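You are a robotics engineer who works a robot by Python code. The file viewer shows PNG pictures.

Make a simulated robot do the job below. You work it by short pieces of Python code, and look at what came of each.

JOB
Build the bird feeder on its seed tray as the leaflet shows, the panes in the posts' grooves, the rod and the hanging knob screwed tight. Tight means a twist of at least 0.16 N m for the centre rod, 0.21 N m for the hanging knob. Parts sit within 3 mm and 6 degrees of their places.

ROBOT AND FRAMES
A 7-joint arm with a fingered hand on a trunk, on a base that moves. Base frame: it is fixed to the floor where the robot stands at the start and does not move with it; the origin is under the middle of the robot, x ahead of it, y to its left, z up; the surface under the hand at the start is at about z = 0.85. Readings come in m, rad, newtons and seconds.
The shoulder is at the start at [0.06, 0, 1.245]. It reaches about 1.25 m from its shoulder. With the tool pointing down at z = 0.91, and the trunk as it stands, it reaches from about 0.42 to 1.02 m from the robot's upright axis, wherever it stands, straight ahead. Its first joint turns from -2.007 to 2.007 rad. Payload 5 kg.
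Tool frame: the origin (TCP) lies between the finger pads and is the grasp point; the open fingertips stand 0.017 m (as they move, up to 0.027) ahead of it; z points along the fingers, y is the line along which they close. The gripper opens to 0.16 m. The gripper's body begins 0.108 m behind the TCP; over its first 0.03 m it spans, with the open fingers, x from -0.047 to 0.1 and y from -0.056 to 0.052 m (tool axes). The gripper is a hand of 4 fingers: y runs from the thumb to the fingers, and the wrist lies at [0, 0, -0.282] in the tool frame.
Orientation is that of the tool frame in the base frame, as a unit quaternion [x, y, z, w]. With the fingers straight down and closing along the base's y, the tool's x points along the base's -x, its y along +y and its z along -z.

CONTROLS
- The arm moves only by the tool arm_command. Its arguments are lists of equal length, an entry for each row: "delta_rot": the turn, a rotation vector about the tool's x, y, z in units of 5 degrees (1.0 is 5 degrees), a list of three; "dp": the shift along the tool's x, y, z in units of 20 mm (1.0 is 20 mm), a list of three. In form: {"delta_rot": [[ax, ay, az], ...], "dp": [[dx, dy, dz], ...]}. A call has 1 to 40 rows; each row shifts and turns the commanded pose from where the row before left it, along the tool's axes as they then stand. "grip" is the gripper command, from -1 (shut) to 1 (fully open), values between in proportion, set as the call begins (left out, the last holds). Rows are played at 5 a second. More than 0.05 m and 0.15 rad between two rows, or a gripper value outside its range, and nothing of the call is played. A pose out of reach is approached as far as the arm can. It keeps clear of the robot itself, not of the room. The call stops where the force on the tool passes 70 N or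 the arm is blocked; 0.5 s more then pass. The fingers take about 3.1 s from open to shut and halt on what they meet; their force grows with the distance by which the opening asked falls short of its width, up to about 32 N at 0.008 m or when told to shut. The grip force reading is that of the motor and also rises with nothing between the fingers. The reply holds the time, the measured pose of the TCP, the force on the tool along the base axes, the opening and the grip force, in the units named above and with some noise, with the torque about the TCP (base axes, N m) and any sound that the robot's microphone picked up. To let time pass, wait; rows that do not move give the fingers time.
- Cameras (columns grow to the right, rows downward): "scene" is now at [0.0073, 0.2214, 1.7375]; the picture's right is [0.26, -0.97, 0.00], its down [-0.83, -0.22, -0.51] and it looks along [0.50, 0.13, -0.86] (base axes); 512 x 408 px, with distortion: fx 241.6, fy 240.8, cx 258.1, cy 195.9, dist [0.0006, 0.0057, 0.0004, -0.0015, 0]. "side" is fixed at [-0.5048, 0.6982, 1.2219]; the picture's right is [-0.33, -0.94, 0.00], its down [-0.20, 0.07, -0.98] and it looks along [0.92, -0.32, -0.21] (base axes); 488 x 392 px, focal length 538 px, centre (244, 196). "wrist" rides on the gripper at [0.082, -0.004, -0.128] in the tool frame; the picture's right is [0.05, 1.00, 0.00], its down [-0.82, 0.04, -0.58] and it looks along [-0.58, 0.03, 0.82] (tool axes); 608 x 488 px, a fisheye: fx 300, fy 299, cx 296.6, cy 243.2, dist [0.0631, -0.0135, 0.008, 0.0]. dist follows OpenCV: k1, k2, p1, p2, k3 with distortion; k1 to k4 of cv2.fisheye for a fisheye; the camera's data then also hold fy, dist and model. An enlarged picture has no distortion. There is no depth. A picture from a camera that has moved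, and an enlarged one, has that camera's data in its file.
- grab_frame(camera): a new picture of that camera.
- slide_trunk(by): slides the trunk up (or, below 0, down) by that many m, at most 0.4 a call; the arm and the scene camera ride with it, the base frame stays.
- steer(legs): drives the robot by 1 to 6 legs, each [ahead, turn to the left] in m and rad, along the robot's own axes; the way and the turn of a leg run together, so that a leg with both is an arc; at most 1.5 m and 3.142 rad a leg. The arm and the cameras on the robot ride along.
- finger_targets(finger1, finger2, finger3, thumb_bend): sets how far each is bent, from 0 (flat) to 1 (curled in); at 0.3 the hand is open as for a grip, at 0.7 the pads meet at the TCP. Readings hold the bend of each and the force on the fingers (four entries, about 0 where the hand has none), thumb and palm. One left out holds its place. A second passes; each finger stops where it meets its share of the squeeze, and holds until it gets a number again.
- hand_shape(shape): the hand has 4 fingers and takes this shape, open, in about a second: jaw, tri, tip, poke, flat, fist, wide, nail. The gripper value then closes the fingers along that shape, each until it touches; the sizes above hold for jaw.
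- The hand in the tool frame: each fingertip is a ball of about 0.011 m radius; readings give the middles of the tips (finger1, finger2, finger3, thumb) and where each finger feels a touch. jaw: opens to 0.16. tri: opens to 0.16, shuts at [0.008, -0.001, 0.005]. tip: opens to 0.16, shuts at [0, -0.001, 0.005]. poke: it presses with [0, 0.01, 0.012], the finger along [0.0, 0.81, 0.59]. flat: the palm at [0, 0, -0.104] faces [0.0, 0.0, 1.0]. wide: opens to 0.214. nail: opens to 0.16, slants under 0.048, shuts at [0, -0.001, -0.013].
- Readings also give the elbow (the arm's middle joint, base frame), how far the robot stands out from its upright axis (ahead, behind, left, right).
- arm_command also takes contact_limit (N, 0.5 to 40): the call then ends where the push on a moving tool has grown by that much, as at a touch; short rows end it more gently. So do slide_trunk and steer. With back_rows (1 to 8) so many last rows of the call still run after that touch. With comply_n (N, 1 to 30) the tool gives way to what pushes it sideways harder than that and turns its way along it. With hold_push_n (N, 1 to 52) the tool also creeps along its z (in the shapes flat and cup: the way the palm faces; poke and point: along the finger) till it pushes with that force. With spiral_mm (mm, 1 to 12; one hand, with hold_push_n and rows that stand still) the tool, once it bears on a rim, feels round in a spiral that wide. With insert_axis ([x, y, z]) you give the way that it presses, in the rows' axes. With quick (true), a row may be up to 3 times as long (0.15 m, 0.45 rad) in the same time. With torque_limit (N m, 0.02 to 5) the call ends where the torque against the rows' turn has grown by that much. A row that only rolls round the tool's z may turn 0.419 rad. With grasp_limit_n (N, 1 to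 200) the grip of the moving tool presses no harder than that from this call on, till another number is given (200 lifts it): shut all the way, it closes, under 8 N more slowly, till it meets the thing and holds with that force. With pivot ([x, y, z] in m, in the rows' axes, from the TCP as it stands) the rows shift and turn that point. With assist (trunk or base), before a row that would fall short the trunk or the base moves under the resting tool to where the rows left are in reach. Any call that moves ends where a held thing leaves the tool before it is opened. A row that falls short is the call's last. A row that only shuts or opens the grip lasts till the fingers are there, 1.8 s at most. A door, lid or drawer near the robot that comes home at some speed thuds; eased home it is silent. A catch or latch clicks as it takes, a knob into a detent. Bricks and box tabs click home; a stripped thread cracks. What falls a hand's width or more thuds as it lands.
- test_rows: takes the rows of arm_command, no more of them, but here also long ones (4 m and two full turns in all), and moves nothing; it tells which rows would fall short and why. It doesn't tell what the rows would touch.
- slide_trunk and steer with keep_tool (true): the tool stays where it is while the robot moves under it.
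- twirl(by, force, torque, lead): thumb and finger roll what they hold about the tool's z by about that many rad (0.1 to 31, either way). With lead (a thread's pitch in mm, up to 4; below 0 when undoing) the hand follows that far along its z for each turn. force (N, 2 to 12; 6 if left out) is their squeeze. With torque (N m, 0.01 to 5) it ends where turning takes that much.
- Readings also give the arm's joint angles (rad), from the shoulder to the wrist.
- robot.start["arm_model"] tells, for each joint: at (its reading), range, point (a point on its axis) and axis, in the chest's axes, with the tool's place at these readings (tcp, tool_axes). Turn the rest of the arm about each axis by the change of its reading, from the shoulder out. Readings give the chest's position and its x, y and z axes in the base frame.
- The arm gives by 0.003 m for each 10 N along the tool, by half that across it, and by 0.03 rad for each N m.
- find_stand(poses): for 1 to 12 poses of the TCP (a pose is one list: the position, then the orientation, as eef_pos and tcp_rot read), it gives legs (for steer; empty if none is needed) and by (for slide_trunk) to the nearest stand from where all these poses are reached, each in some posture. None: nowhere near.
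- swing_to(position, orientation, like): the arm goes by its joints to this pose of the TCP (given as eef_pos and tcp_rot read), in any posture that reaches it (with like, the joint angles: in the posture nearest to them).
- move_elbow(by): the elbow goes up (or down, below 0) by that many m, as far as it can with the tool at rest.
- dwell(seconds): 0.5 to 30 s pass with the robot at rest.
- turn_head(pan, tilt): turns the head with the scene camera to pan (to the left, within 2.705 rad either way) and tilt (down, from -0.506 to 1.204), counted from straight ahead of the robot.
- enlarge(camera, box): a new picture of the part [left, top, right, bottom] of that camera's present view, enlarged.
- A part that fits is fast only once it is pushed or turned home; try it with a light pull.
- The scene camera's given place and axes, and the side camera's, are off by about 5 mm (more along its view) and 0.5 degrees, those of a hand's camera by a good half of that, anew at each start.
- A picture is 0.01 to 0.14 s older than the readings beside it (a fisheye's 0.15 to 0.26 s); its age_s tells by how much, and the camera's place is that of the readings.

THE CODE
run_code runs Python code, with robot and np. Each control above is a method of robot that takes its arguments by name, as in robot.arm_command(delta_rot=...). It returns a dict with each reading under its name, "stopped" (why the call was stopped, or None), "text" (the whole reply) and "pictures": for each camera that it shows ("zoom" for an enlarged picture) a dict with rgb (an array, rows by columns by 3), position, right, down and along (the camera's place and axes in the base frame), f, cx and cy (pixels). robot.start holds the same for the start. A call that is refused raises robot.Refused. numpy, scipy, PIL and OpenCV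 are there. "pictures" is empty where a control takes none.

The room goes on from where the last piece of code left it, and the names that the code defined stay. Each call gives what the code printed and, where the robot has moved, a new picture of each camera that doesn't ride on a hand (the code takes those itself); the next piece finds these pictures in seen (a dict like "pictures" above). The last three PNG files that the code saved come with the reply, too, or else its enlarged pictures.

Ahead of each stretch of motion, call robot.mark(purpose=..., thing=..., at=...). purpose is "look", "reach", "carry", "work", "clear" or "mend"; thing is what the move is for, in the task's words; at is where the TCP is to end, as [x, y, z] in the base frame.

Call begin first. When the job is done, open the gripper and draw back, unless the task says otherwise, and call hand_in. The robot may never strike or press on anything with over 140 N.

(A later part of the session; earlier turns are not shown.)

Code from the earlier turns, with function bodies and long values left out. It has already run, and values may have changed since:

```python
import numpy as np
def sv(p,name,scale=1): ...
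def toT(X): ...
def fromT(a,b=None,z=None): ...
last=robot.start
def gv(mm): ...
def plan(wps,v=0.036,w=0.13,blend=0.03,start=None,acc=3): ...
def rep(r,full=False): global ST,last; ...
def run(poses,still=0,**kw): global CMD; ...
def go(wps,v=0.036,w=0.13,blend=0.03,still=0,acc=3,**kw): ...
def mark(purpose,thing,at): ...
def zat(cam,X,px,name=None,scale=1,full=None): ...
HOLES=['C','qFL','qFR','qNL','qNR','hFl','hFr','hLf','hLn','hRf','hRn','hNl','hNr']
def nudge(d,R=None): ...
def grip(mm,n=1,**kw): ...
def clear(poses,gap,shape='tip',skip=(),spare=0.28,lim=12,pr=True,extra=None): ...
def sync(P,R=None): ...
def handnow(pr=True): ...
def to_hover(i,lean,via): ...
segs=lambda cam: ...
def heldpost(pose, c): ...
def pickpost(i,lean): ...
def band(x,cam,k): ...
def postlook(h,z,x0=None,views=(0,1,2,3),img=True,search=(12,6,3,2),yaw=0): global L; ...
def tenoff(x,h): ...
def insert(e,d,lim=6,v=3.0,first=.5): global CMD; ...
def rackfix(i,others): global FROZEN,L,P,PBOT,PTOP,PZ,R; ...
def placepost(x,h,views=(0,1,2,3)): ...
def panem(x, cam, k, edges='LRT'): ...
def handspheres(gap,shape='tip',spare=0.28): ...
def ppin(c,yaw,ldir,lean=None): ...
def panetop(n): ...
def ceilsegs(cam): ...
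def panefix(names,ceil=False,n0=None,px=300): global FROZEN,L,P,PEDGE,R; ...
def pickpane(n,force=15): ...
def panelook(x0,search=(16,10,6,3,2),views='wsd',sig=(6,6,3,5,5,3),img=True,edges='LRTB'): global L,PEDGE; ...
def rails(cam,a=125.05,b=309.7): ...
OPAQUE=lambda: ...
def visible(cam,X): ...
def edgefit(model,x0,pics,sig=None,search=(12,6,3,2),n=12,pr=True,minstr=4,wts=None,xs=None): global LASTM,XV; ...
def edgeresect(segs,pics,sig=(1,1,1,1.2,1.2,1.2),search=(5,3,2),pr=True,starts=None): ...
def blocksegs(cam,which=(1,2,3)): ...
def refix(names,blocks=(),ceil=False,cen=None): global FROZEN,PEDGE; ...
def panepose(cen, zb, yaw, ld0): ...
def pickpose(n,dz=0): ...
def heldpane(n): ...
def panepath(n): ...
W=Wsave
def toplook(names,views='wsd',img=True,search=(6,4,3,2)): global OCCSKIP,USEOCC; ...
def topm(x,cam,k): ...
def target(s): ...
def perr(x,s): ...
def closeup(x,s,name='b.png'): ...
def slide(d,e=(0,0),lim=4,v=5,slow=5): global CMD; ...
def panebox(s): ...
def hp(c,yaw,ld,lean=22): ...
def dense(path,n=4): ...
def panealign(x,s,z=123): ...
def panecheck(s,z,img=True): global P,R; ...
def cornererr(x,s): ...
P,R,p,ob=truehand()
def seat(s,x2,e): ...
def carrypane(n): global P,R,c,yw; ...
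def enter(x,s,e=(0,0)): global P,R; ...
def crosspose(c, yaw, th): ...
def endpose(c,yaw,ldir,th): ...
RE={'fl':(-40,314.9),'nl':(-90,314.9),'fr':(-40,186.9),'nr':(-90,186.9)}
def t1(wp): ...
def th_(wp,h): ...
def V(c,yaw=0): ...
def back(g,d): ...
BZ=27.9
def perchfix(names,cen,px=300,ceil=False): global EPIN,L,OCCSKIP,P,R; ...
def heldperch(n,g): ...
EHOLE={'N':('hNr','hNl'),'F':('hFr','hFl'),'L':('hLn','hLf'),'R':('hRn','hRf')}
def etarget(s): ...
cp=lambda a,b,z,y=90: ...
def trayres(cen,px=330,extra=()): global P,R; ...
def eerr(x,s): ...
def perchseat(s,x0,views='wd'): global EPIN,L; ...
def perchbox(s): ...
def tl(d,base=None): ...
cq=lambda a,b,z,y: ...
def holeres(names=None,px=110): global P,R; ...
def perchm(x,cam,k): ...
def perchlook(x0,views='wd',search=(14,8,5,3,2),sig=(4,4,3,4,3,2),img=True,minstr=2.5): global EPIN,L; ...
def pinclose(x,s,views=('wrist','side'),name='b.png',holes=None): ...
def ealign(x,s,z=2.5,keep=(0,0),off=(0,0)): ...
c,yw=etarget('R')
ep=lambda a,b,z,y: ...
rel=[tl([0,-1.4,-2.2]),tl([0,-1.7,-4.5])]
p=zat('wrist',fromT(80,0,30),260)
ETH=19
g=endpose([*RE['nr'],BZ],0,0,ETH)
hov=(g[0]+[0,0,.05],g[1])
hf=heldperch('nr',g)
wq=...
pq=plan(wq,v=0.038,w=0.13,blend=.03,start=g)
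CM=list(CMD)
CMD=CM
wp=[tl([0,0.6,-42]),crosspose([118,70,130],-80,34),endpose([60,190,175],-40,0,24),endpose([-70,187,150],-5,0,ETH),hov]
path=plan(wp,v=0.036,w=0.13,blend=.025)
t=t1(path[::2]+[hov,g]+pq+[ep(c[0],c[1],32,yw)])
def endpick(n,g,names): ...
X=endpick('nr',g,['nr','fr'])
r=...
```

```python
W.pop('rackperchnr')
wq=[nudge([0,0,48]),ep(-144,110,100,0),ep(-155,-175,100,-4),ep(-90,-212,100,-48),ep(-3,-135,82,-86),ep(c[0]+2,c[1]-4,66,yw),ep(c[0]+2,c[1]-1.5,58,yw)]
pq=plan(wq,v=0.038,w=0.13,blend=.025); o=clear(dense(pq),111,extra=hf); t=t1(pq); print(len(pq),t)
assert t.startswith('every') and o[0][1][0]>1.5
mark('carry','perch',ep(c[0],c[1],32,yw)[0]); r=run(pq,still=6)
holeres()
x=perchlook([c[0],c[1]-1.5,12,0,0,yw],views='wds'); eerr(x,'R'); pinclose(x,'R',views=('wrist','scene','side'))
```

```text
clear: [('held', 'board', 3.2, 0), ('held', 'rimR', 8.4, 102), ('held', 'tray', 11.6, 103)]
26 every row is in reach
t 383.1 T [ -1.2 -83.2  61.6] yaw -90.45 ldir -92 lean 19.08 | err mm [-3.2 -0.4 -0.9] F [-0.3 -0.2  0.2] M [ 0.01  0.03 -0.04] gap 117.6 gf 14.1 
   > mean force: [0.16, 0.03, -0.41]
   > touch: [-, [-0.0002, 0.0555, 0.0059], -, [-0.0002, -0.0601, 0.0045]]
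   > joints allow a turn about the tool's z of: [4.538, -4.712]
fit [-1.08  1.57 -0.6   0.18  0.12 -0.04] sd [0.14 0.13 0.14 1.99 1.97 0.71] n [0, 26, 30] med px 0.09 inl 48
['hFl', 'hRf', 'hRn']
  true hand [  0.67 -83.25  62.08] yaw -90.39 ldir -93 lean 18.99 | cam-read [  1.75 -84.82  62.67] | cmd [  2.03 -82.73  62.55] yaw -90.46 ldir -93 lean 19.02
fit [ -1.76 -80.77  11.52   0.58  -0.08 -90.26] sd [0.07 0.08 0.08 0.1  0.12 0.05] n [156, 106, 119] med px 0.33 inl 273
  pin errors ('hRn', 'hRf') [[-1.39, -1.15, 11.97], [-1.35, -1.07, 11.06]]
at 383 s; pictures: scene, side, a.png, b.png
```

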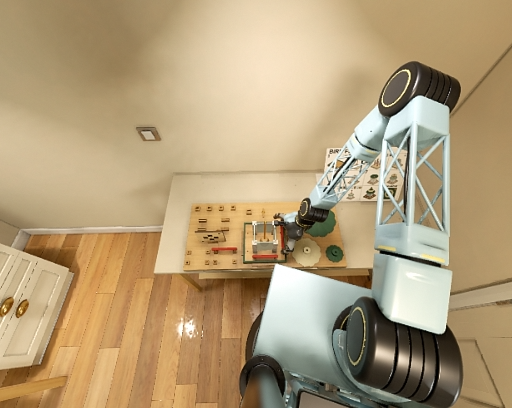

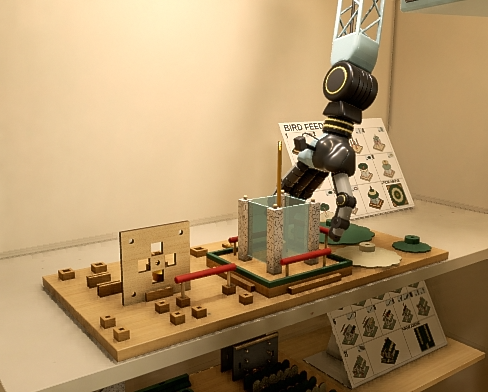

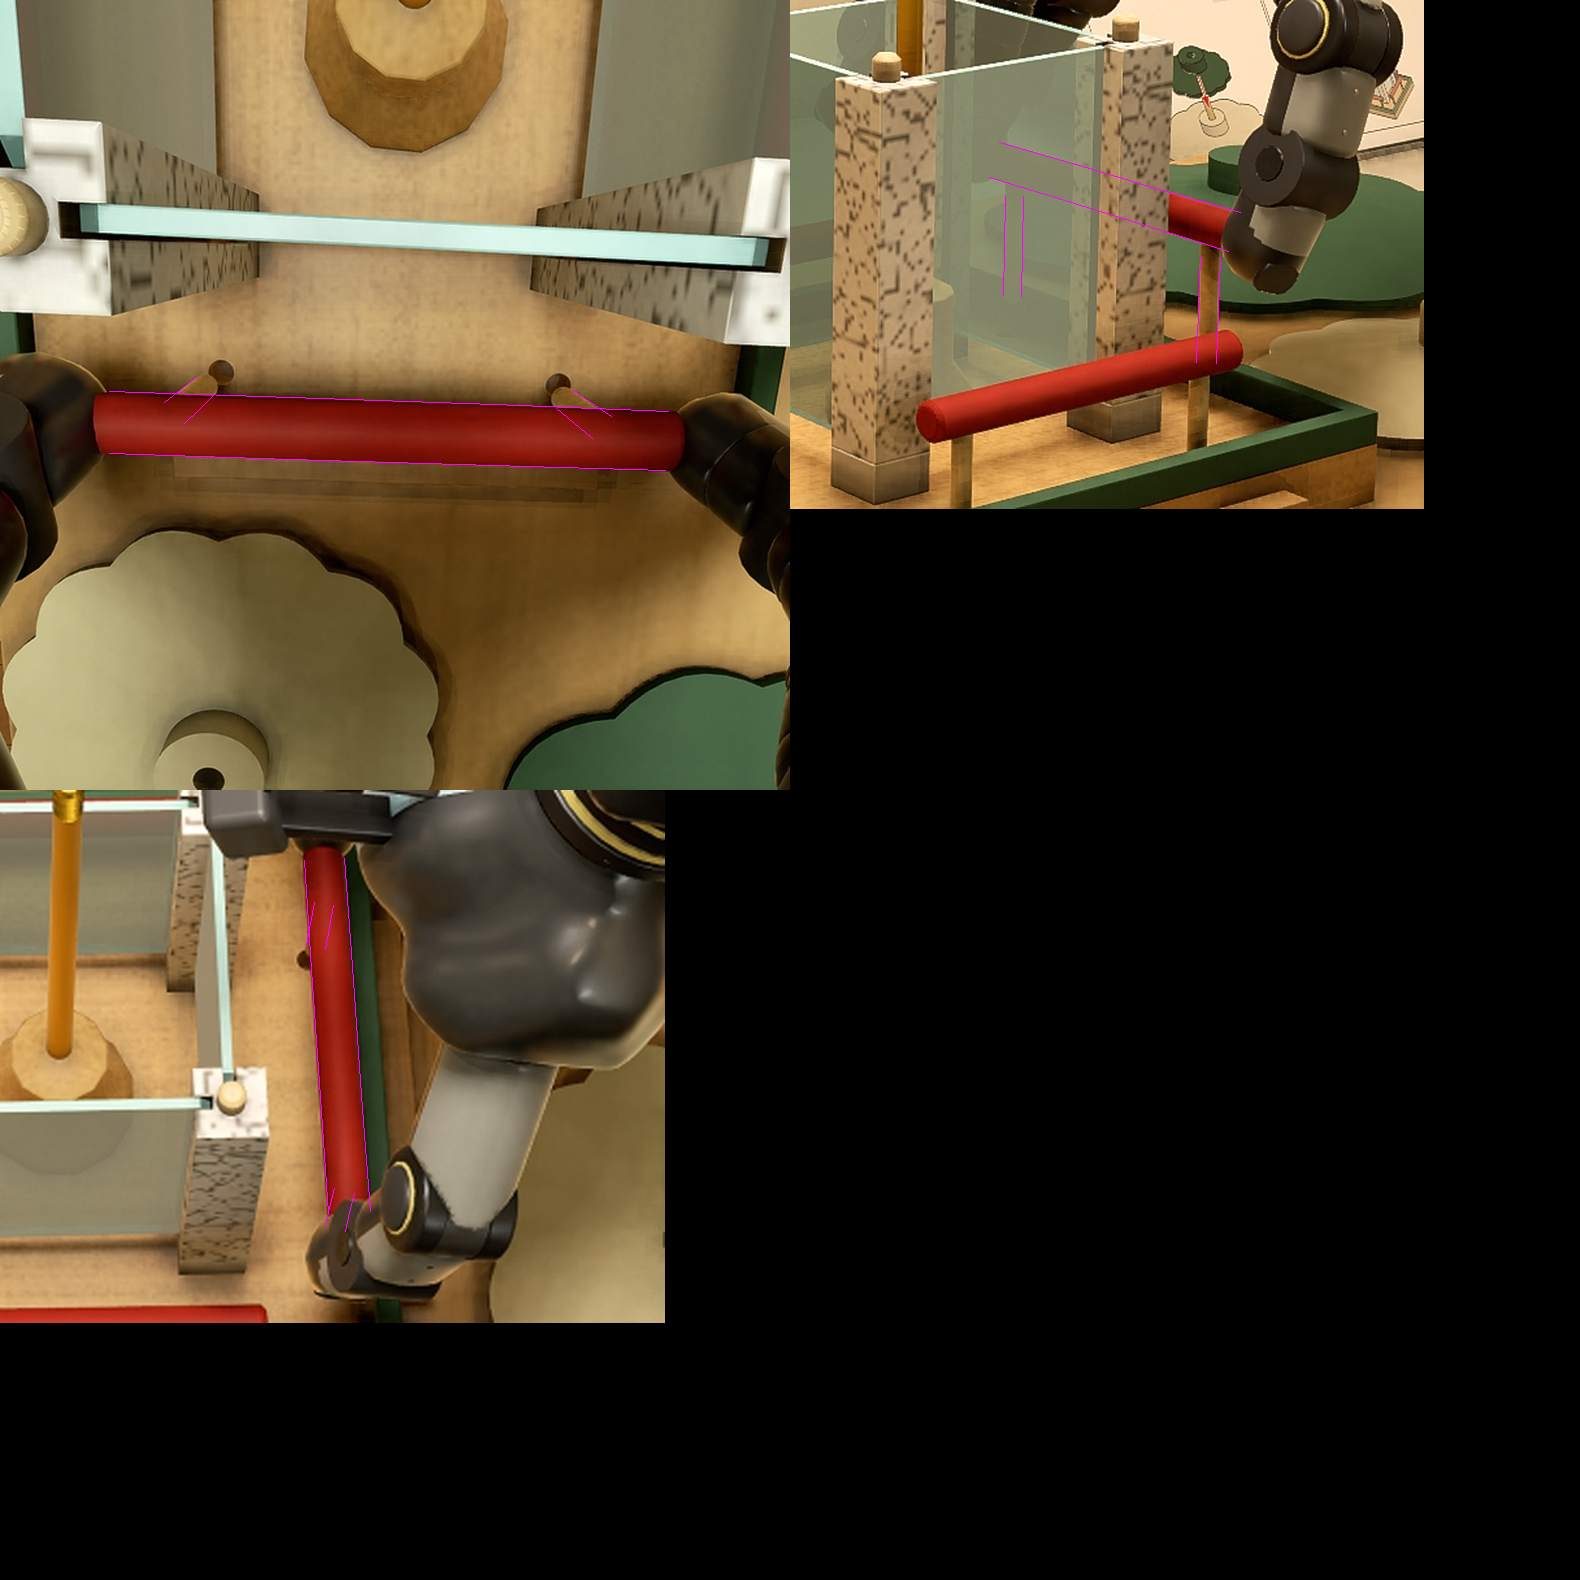

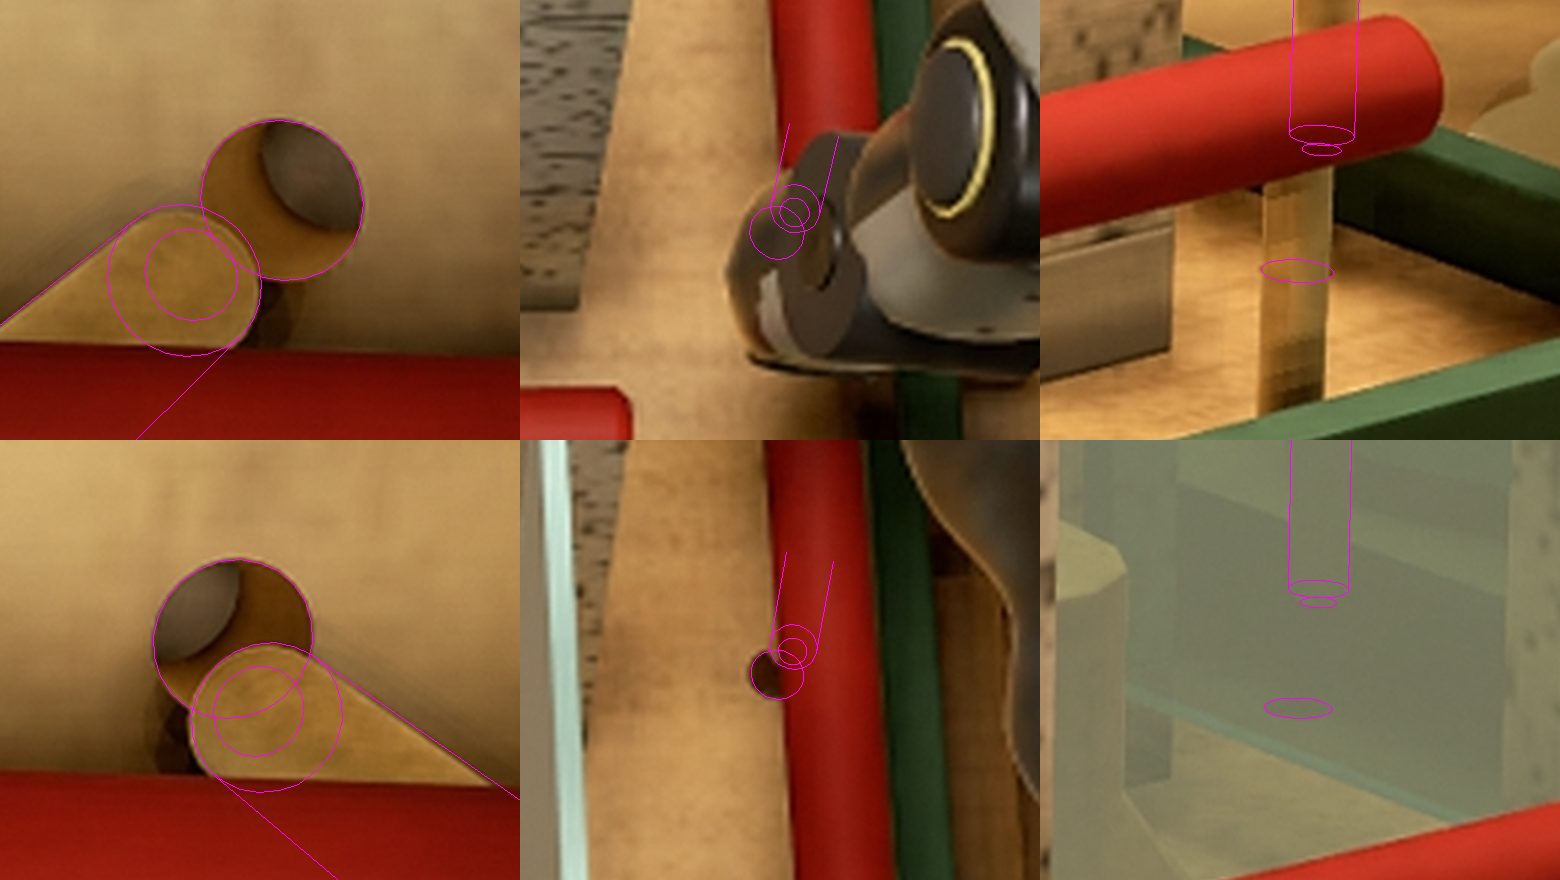

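```python
def eplace(x,s,views):
    c,yw=ealign(x,s); holeres()
    x=perchlook([c[0],c[1],2.5,0,0,yw],views=views,sig=(2,2,2,1,1,1),search=(10,6,3,2),img=False); E=eerr(x,s); pinclose(x,s,views=('wrist',))
    e=E[:,:2].mean(0)
    if np.linalg.norm(E[:,:2],axis=1).max()>1.3: return x,None
    sync(P); z0=toT(CMD[0])[2]; r=insert(e*.7,x[2]+15.5,lim=4,v=2.5)
    r=run([],still=2)
    holeres([h for h in HOLES if h[0]=='h' and h not in EHOLE[s]]) if False else None
    return x,r
x,r=eplace(x,'R','wds')
if r is not None:
    P,R=handnow(); x2=perchseat('R',[x[0],x[1],-14,0,0,x[5]],views='wds'); print(r['bend'])
```

```text
t 384.7 T [  0.9 -82.4  53.6] yaw -90.29 ldir -94 lean 18.87 | err mm [-2.  -0.9  0. ] F [-0.1  0.2  0.1] M [-0.03  0.02 -0.02] gap 117.6 gf 14.0 
   > mean force: [-0.1, -0.18, 0.09]
   > touch: [-, [-0.0003, 0.0562, 0.0061], -, [0.0004, -0.0595, 0.0056]]
   > joints allow a turn about the tool's z of: [4.363, -4.712]
fit [-0.02  0.87  0.06  0.15  0.02  0.23] sd [0.13 0.12 0.17 1.99 1.97 0.81] n [0, 25, 25] med px 0.23 inl 41
['hFl', 'hRf', 'hRn']
  true hand [  1.67 -82.16  54.09] yaw -90.30 ldir -94 lean 19.02 | cam-read [  1.69 -83.04  54.03] | cmd [  2.87 -81.55  53.57] yaw -90.41 ldir -95 lean 18.98
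fit [ -0.33 -79.67   3.48   0.04  -0.16 -90.24] sd [0.08 0.08 0.1  0.13 0.12 0.05] n [157, 92, 118] med px 0.29 inl 282
  pin errors ('hRn', 'hRf') [[0.05, -0.07, 3.51], [0.09, 0.06, 3.45]]
t 387.5 T [  1.2 -82.9  36.3] yaw -90.45 ldir -94 lean 18.96 | err mm [0. 0. 0.] F [ 0.3 -0.7  1.5] M [ 0.03  0.02 -0.03] gap 117.7 gf 14.3 STOP: stopped in row 11: the force on the tool changed by as much as was asked; the commanded pose now lies on the row's line, as far along as the tool got
   > touch: [-, [0.0001, 0.0556, 0.0063], -, [0.0004, -0.06, 0.0044]]
   > joints allow a turn about the tool's z of: [4.014, -4.712]
   > stopped in row 11: the force on the tool changed by as much as was asked; the commanded pose now lies on the row's line, as far along as the tool got
   went down 17.3
t 388.0 T [ -0.7 -82.7  36.8] yaw -90.45 ldir -94 lean 18.96 | err mm [-2.4 -0.5  0. ] F [ 0.4 -0.4  1.2] M [ 0.01 -0.01 -0.01] gap 117.8 gf 14.1 
   > mean force: [0.36, 0.0, 0.84]
   > touch: [-, [0.0001, 0.0562, 0.0068], -, [0.0002, -0.0604, 0.0051]]
   > joints allow a turn about the tool's z of: [4.014, -4.712]
  true hand [  0.18 -83.35  35.68] yaw -90.34 ldir -94 lean 19.06 | cam-read [  0.18 -83.35  35.68] | cmd [  1.63 -82.16  36.79] yaw -90.41 ldir -95 lean 18.98
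fit [  0.18 -76.47 -14.39   0.17  -5.61 -90.3 ] sd [0.09 0.15 0.14 0.17 0.23 0.06] n [129, 30, 106] med px 0.38 inl 181
[0.27, 0.44, 0.21, 0.39]
at 388 s; pictures: scene, side, b.png, a.png
```

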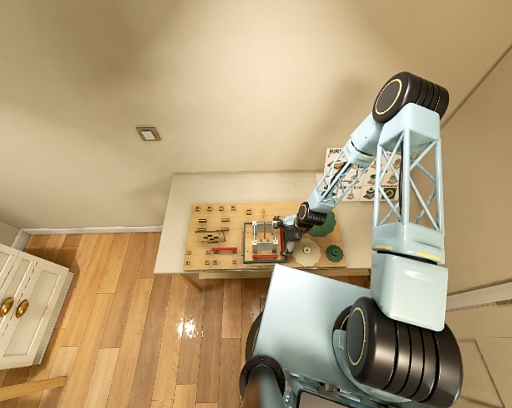

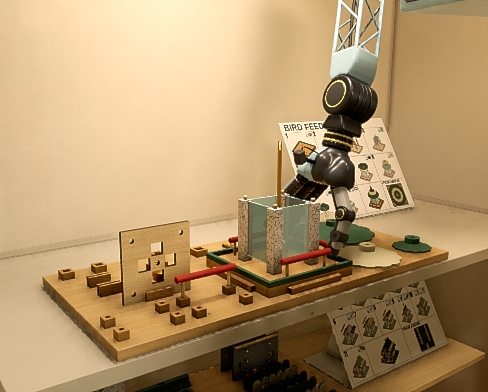

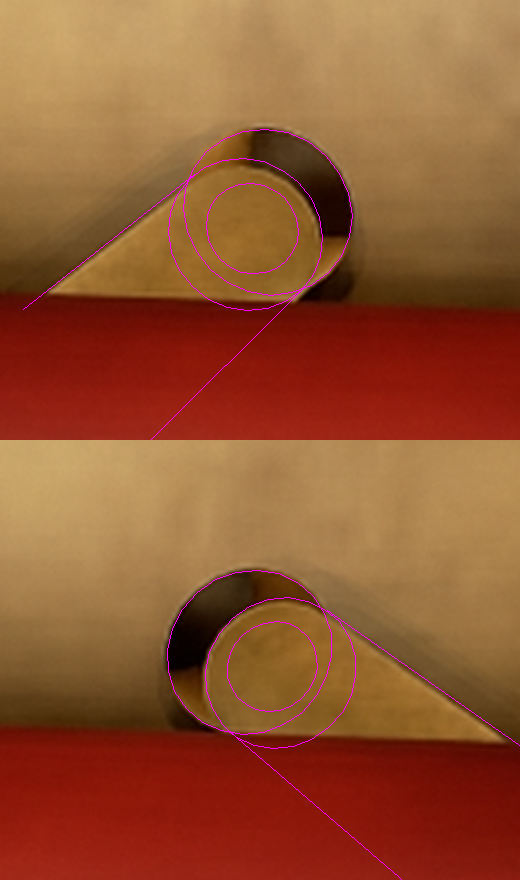

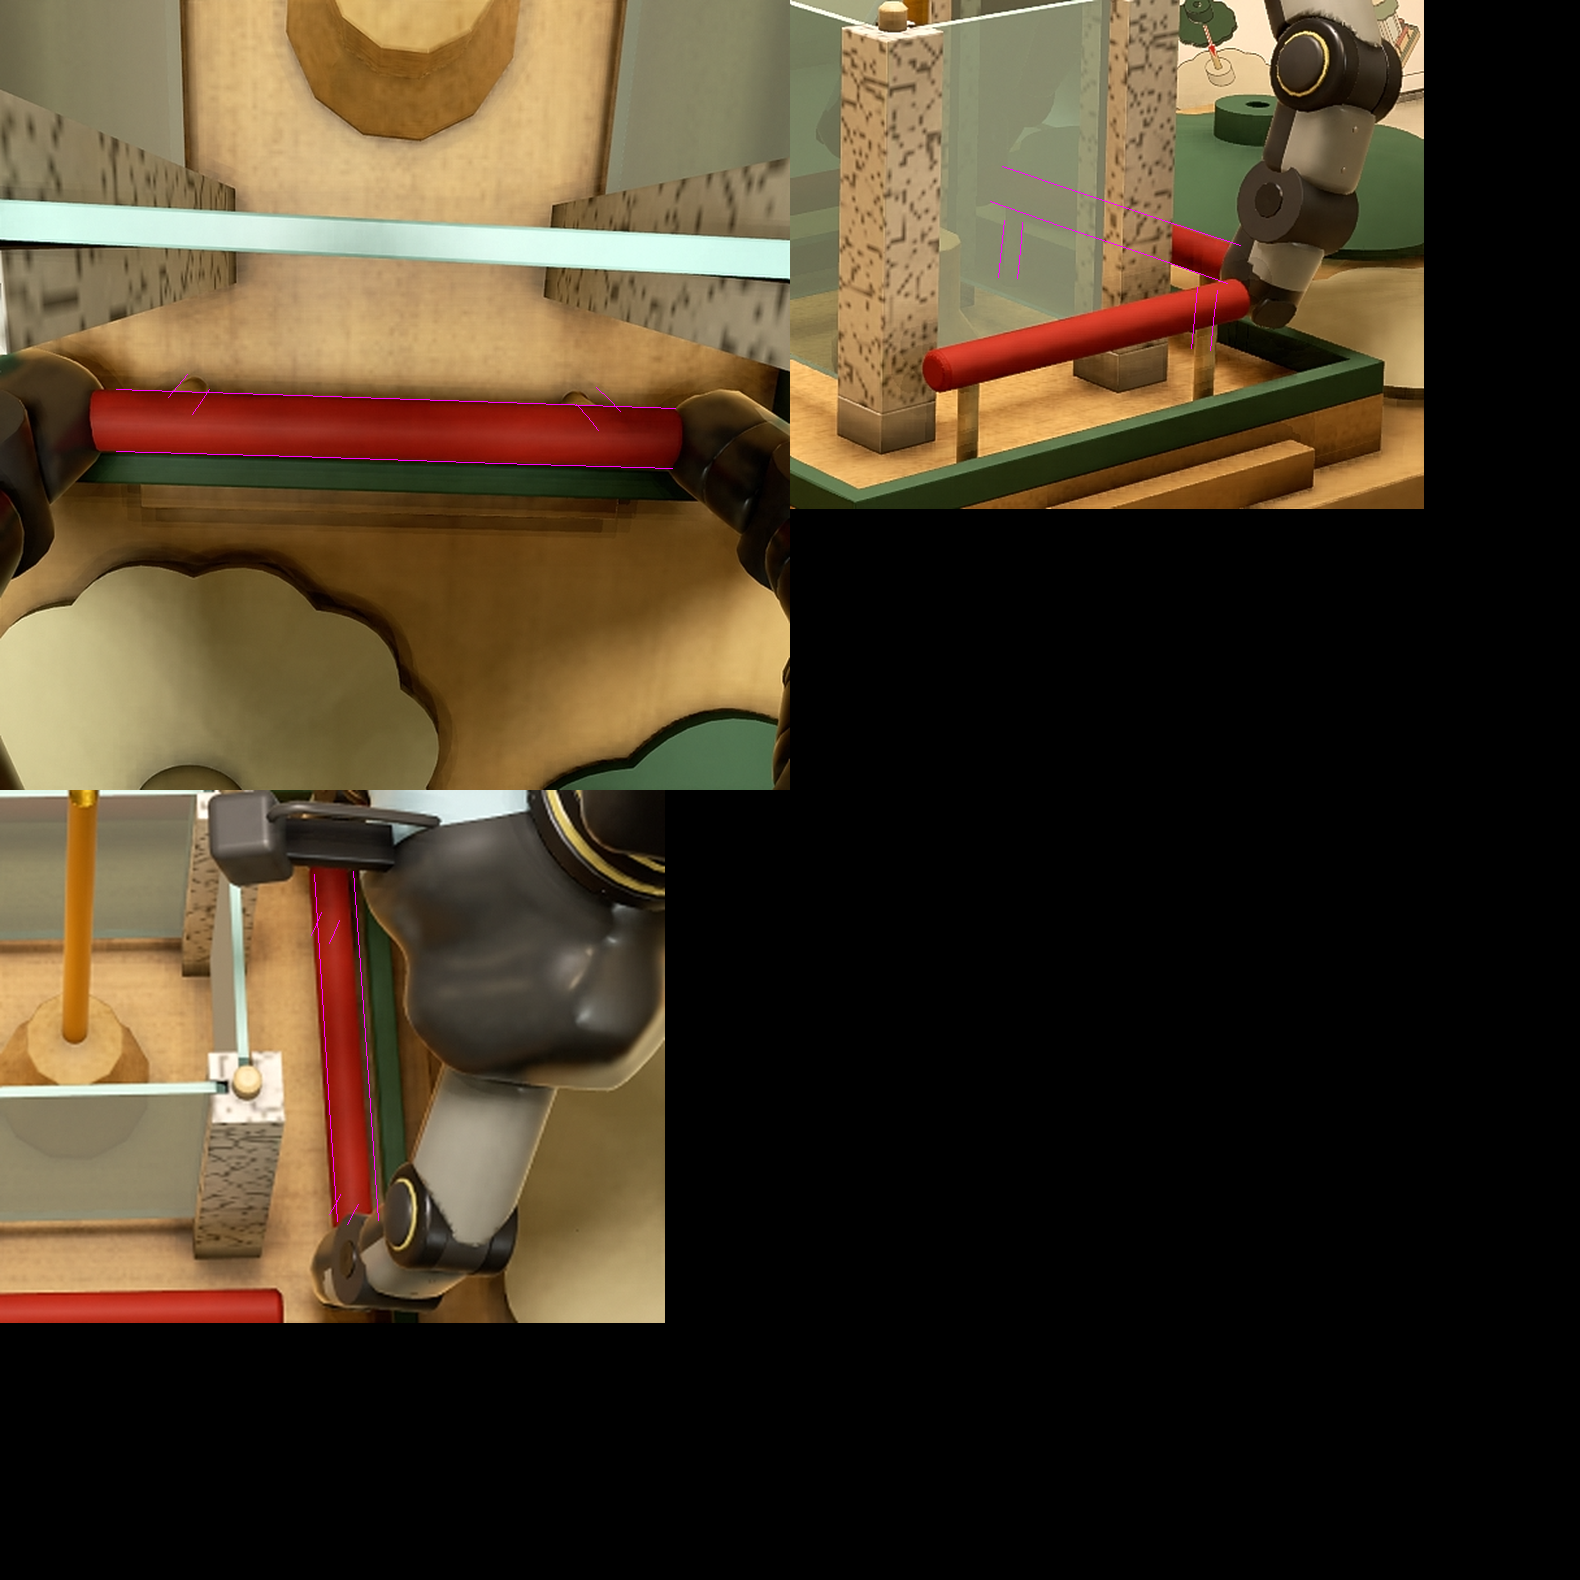

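```python
perchbox('R'); c,yw=etarget('L'); print(c,yw)
for th in (16,17.5,19):
    print(th); clear([endpose([c[0],c[1],32],-90,90,th)],114); clear([endpose([-40,186.9,BZ],0,180,th)],128,skip=('rackperchfr',))
ETH=17.5
g=endpose([*RE['fr'],BZ],0,180,ETH); hov=(g[0]+[0,0,.05],g[1]); hf=heldperch('fr',g)
wp=[nudge([0,-8,50]),endpose([10,-125,170],-88,-90,17),endpose([140,-20,190],-60,0,5),endpose([60,160,195],-25,150,10),endpose([-40,186.9,150],-2,180,ETH),hov]
path=plan(wp,v=0.038,w=0.13,blend=.025); o2=clear(dense(path),128); print(len(path),t1(path))
wp2=[nudge([0,-8,50]),endpose([-10,-150,115],-82,-90,17),endpose([-110,-195,130],-35,-90,8),endpose([-155,-120,130],-2,180,5),endpose([-135,120,120],0,180,12),endpose([-45,186.9,100],0,180,ETH),hov]
path2=plan(wp2,v=0.038,w=0.13,blend=.025); o2=clear(dense(path2),128); print(len(path2),t1(path2))
eq=lambda a,b,z,y:endpose([a,b,z],y,y+180,ETH)
wq=[eq(-40,186.9,75,0),eq(-48,175,150,-10),eq(-25,135,165,-60),eq(0,105,130,-88),eq(c[0],c[1]+6,72,yw),eq(c[0]+2,c[1]+1.5,58,yw)]
pq=plan(wq,v=0.034,w=0.13,blend=.025,start=g)
CM=list(CMD); CMD=list(g); o=clear(dense(pq),111,extra=hf,skip=('rackperchfr',)); CMD=CM
print(len(pq),t1(path[::3]+[hov,g]+pq))
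```

```text
[ 0.4829 80.3067] -90.3133986977369
16
clear: [('f3', 'perchF', 2.1, 0), ('f3', 'postFL', 5.9, 0), ('f1', 'rimF', 7.6, 0), ('f1', 'rimL', 7.6, 0), ('th', 'perchN', 9.4, 0), ('f2', 'perchF', 11.6, 0), ('th', 'rimL', 11.7, 0)]
clear: [('th', 'rimL', 7.4, 0), ('f3', 'rackceil', 11.9, 0)]
17.5
clear: [('f3', 'perchF', 2.5, 0), ('f1', 'rimF', 6.9, 0), ('f1', 'rimL', 6.9, 0), ('f3', 'postFL', 8.1, 0), ('th', 'perchN', 9.4, 0), ('f2', 'perchF', 11.6, 0), ('th', 'rimL', 11.7, 0)]
clear: [('th', 'rimL', 7.4, 0)]
19
clear: [('f3', 'perchF', 2.9, 0), ('f1', 'rimF', 6.1, 0), ('f1', 'rimL', 6.1, 0), ('th', 'perchN', 9.4, 0), ('f3', 'postFL', 9.8, 0), ('f2', 'perchF', 11.6, 0), ('th', 'rimL', 11.8, 0)]
clear: [('th', 'rimL', 7.4, 0)]
clear: [('th', 'perchR', 2.4, 0), ('f2', 'perchR', 6.2, 0), ('f1', 'perchF', 6.3, 0), ('th', 'perchN', 8.0, 0), ('f3', 'rimF', 10.6, 0), ('f3', 'rimR', 10.6, 0), ('f1', 'postFR', 10.8, 0), ('f2', 'perchF', 11.3, 0), ('f3', 'rackceil', 11.4, 78)]
21 every row is in reach
clear: [('th', 'perchR', 2.4, 0), ('f2', 'perchR', 6.2, 0), ('f1', 'perchF', 6.2, 0), ('th', 'perchN', 8.0, 0), ('f3', 'rimF', 10.5, 0), ('f3', 'rimR', 10.5, 0), ('f1', 'postFR', 10.8, 0), ('f2', 'perchF', 11.2, 0)]
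27 would fall short: row 13, 14, 15 (row 13: joint 4 at its end (1 is at the shoulder); short by 0.019 m and 0.122 rad; another posture of the arm reaches the last pose; with assist the robot looks for a place from which the rows are in reach)
clear: [('held', 'board', 2.7, 0), ('held', 'rimL', 8.0, 75), ('f3', 'rackceil', 10.1, 12), ('f3', 'postFL', 11.4, 75), ('held', 'tray', 11.6, 75)]
19 every row is in reach
at 388 s; pictures: scene, side
```

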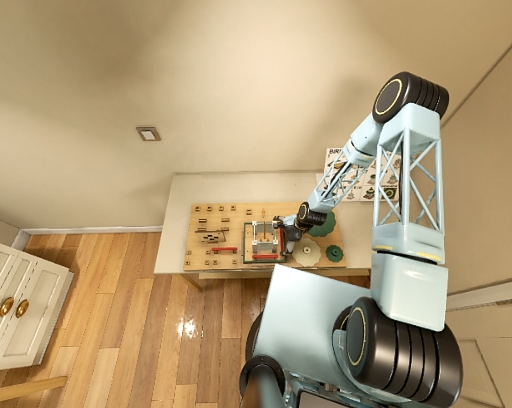

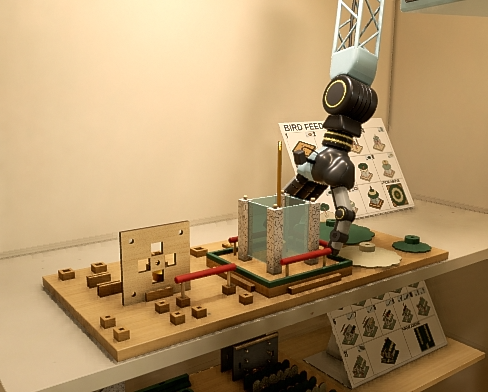

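```python
mark('clear','perch',wp[0][0]); r=grip(130)
mark('reach','perch',g[0]); r=run(path,still=5)
perchfix(['fr'],(-30,187,30),px=330,ceil=True)
X=endpick('fr',g,['fr'])
if abs(X[:,0]-RE['fr'][0]).max()<1.6 and abs(X[:,2]-BZ).max()<1.8:
    r=grip(0,grasp_limit_n=14); print(r['fingertips'],r['finger forces'],r['bend'])
p=zat('side',fromT(-40,187,28),110); sv(p,'b.png',1.5)
```

```text
t 389.5 T [ -0.9 -82.6  36.6] yaw -90.36 ldir -94 lean 19.13 | err mm [-2.6 -0.5 -0.2] F [-0.5 -0.4  0.8] M [ 0.03 -0.01  0.01] gap 131.7 gf 0.2 
   > mean force: [0.21, 0.11, 0.4]
   > joints allow a turn about the tool's z of: [4.014, -4.712]
t 395.0 T [-40.5 186.2  81.5] yaw -0.12 ldir -176 lean 17.45 | err mm [ 0.9 -1.2 -1. ] F [-0.6 -0.5  0.1] M [-0.01  0.01 -0.02] gap 129.9 gf 0.0 
   > mean force: [-0.24, -0.12, -0.28]
   > joints allow a turn about the tool's z of: [5.585, -1.047]
fit [ 0.65  0.44  0.3  -0.54  0.05  0.62] sd [0.13 0.1  0.14 1.08 1.17 1.07] n [179] med px 0.16 inl 178
  true hand [-38.75 187.47  81.76] yaw -0.15 ldir -176 lean 17.42 | cam-read [-39.4  187.02  81.46] | cmd [-41.45 187.33  82.48] yaw 0.13 ldir -177 lean 17.52
t 397.3 T [-42.7 186.1  33.4] yaw -0.12 ldir -176 lean 17.45 | err mm [-1.3 -1.3  0.9] F [ 0.4  0.1 -0.5] M [ 0.01 -0.01  0.02] gap 127.5 gf 0.2 
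   > mean force: [0.25, 0.01, -0.21]
   > joints allow a turn about the tool's z of: [5.585, -0.873]
fit [ 1.1   0.78  0.06 -0.05 -0.07  0.09] sd [0.12 0.06 0.12 1.04 1.2  1.09] n [163] med px 0.17 inl 163
  true hand [-42.19 187.4   33.82] yaw -0.11 ldir -176 lean 17.48 | cam-read [-43.29 186.62  33.77] | cmd [-41.45 187.33  32.48] yaw 0.13 ldir -177 lean 17.52
tips [[-40.5, 261.4, 29.5], [-40.6, 110.3, 28.8]] bar (-40, 186.9) 27.9
t 399.0 T [-42.7 186.4  33.4] yaw -0.12 ldir -176 lean 17.45 | err mm [-1.3 -0.9  0.9] F [0.9 1.7 0. ] M [0.   0.01 0.03] gap 107.8 gf 13.4 
   > mean force: [-0.1, 0.49, 0.17]
   > touch: [-, [0.0, 0.0553, 0.0064], -, [0.0001, -0.0603, 0.003]]
   > joints allow a turn about the tool's z of: [5.585, -0.873]
[[0.0305, 0.1099, -0.0034], [0.0, 0.0639, 0.0058], [-0.0304, 0.1098, -0.0027], [0.0001, -0.0701, 0.0042]] [0.1, 14.6, 0.0, 0.0, 13.3, 0.0] [0.14, 0.43, 0.14, 0.42]
at 399 s; pictures: scene, side, a.png, b.png
```

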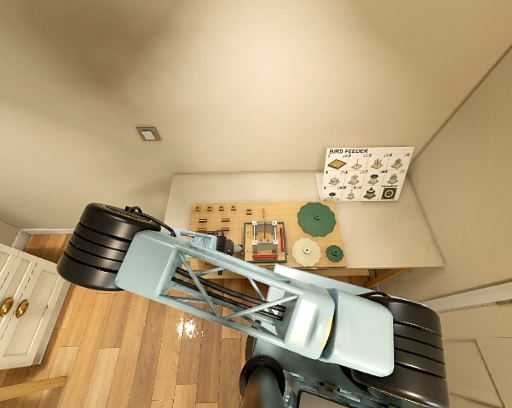

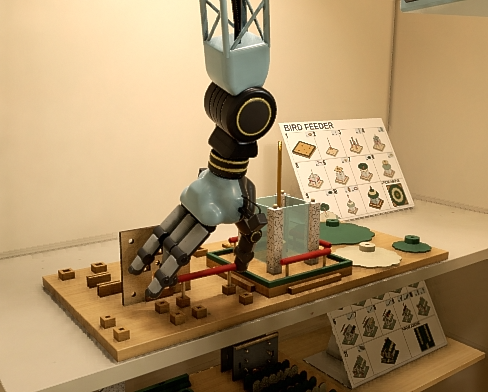

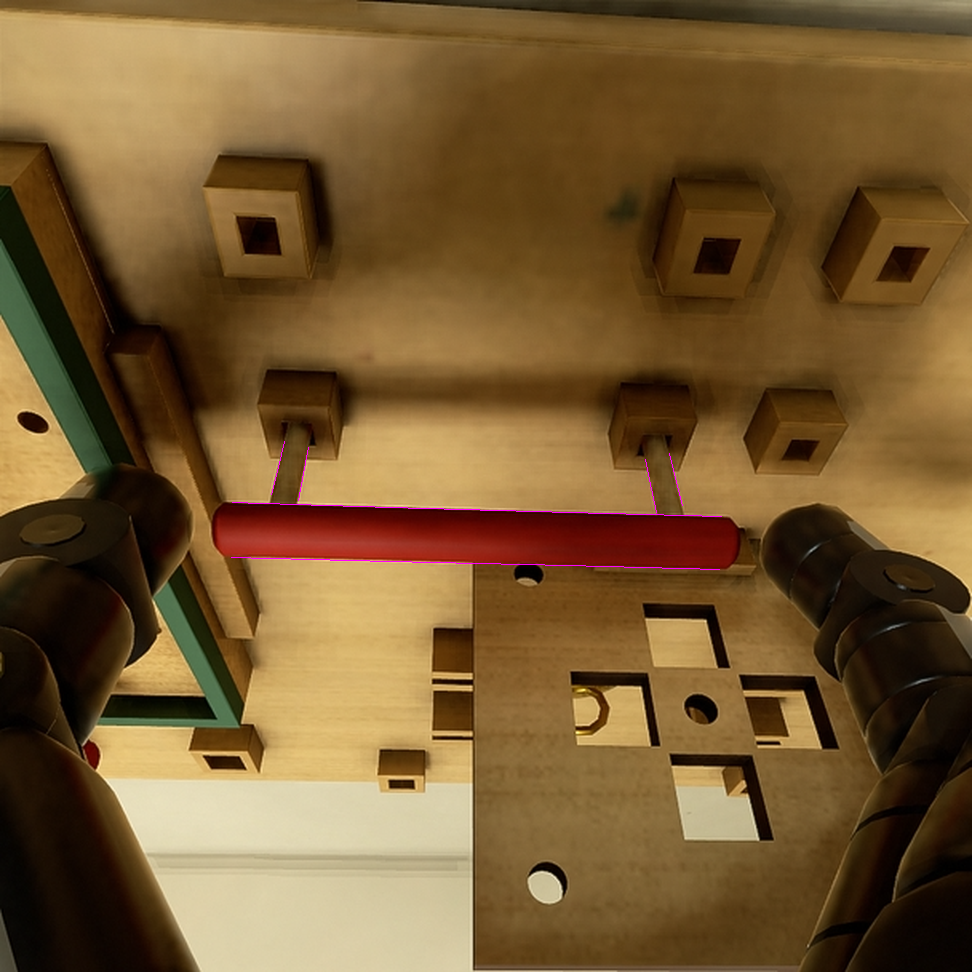

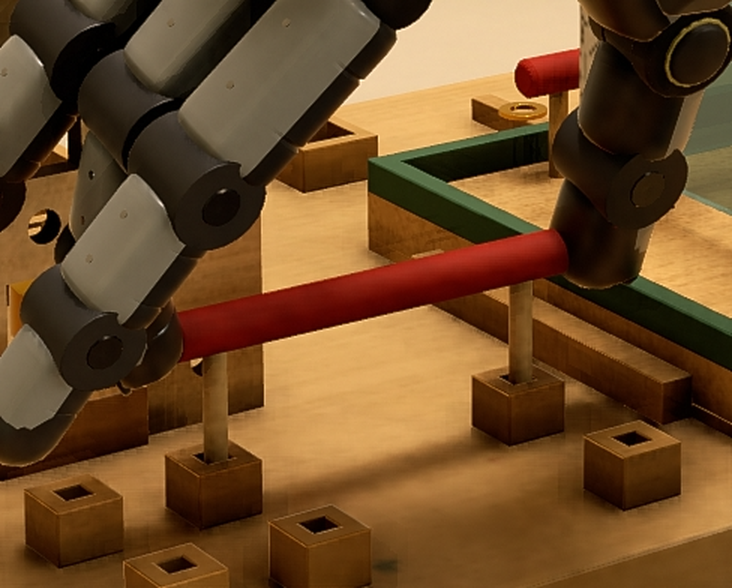

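```python
W.pop('rackperchfr')
wq=[nudge([0,0,46]),eq(-50,175,150,-10),eq(-25,135,165,-60),eq(0,105,130,-88),eq(c[0]+2,c[1]+6,72,yw),eq(c[0]+2.5,c[1]+1,58,yw)]
pq=plan(wq,v=0.034,w=0.13,blend=.025); o=clear(dense(pq),111,extra=hf); t=t1(pq); print(len(pq),t)
assert t.startswith('every') and o[0][1][0]>1.5
mark('carry','perch',eq(c[0],c[1],32,yw)[0]); r=run(pq,still=6)
holeres()
x=perchlook([c[0],c[1]+1,12,0,0,yw],views='wds'); eerr(x,'L'); pinclose(x,'L',views=('wrist','side'))
```

```text
clear: [('held', 'board', 2.7, 0), ('held', 'rimL', 8.4, 75), ('f3', 'rackceil', 10.5, 11), ('f3', 'postFL', 11.3, 75), ('held', 'tray', 11.6, 75)]
19 every row is in reach
t 404.2 T [-1.4 81.3 62.5] yaw -89.83 ldir 92 lean 17.30 | err mm [-4.8 -1.4 -0.1] F [ 0.9  0.3 -0.3] M [ 0.05 -0.    0.04] gap 116.8 gf 14.0 
   > mean force: [-0.09, 0.23, -0.09]
   > touch: [-, [0.0, 0.0554, 0.0061], -, [0.0005, -0.0617, 0.0044]]
   > joints allow a turn about the tool's z of: [3.142, -4.887]
fit [ 1.15  0.55 -1.08 -0.66  0.3  -0.63] sd [0.08 0.09 0.08 1.42 0.87 0.71] n [21, 32, 32, 22] med px 0.11 inl 95
['hFl', 'hLf', 'hLn', 'hNl']
  true hand [ 0.87 81.68 63.44] yaw -89.90 ldir 92 lean 17.39 | cam-read [-0.28 81.13 64.52] | cmd [ 3.42 82.75 62.58] yaw -90.18 ldir 93 lean 17.52
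fit [ -2.48  79.9   12.09   0.8   -0.38 -89.98] sd [0.05 0.11 0.06 0.09 0.19 0.08] n [168, 154, 47] med px 0.28 inl 302
  pin errors ('hLn', 'hLf') [[-2.98, -0.67, 12.72], [-2.94, -0.15, 11.46]]
at 404 s; pictures: scene, side, a.png, b.png
```

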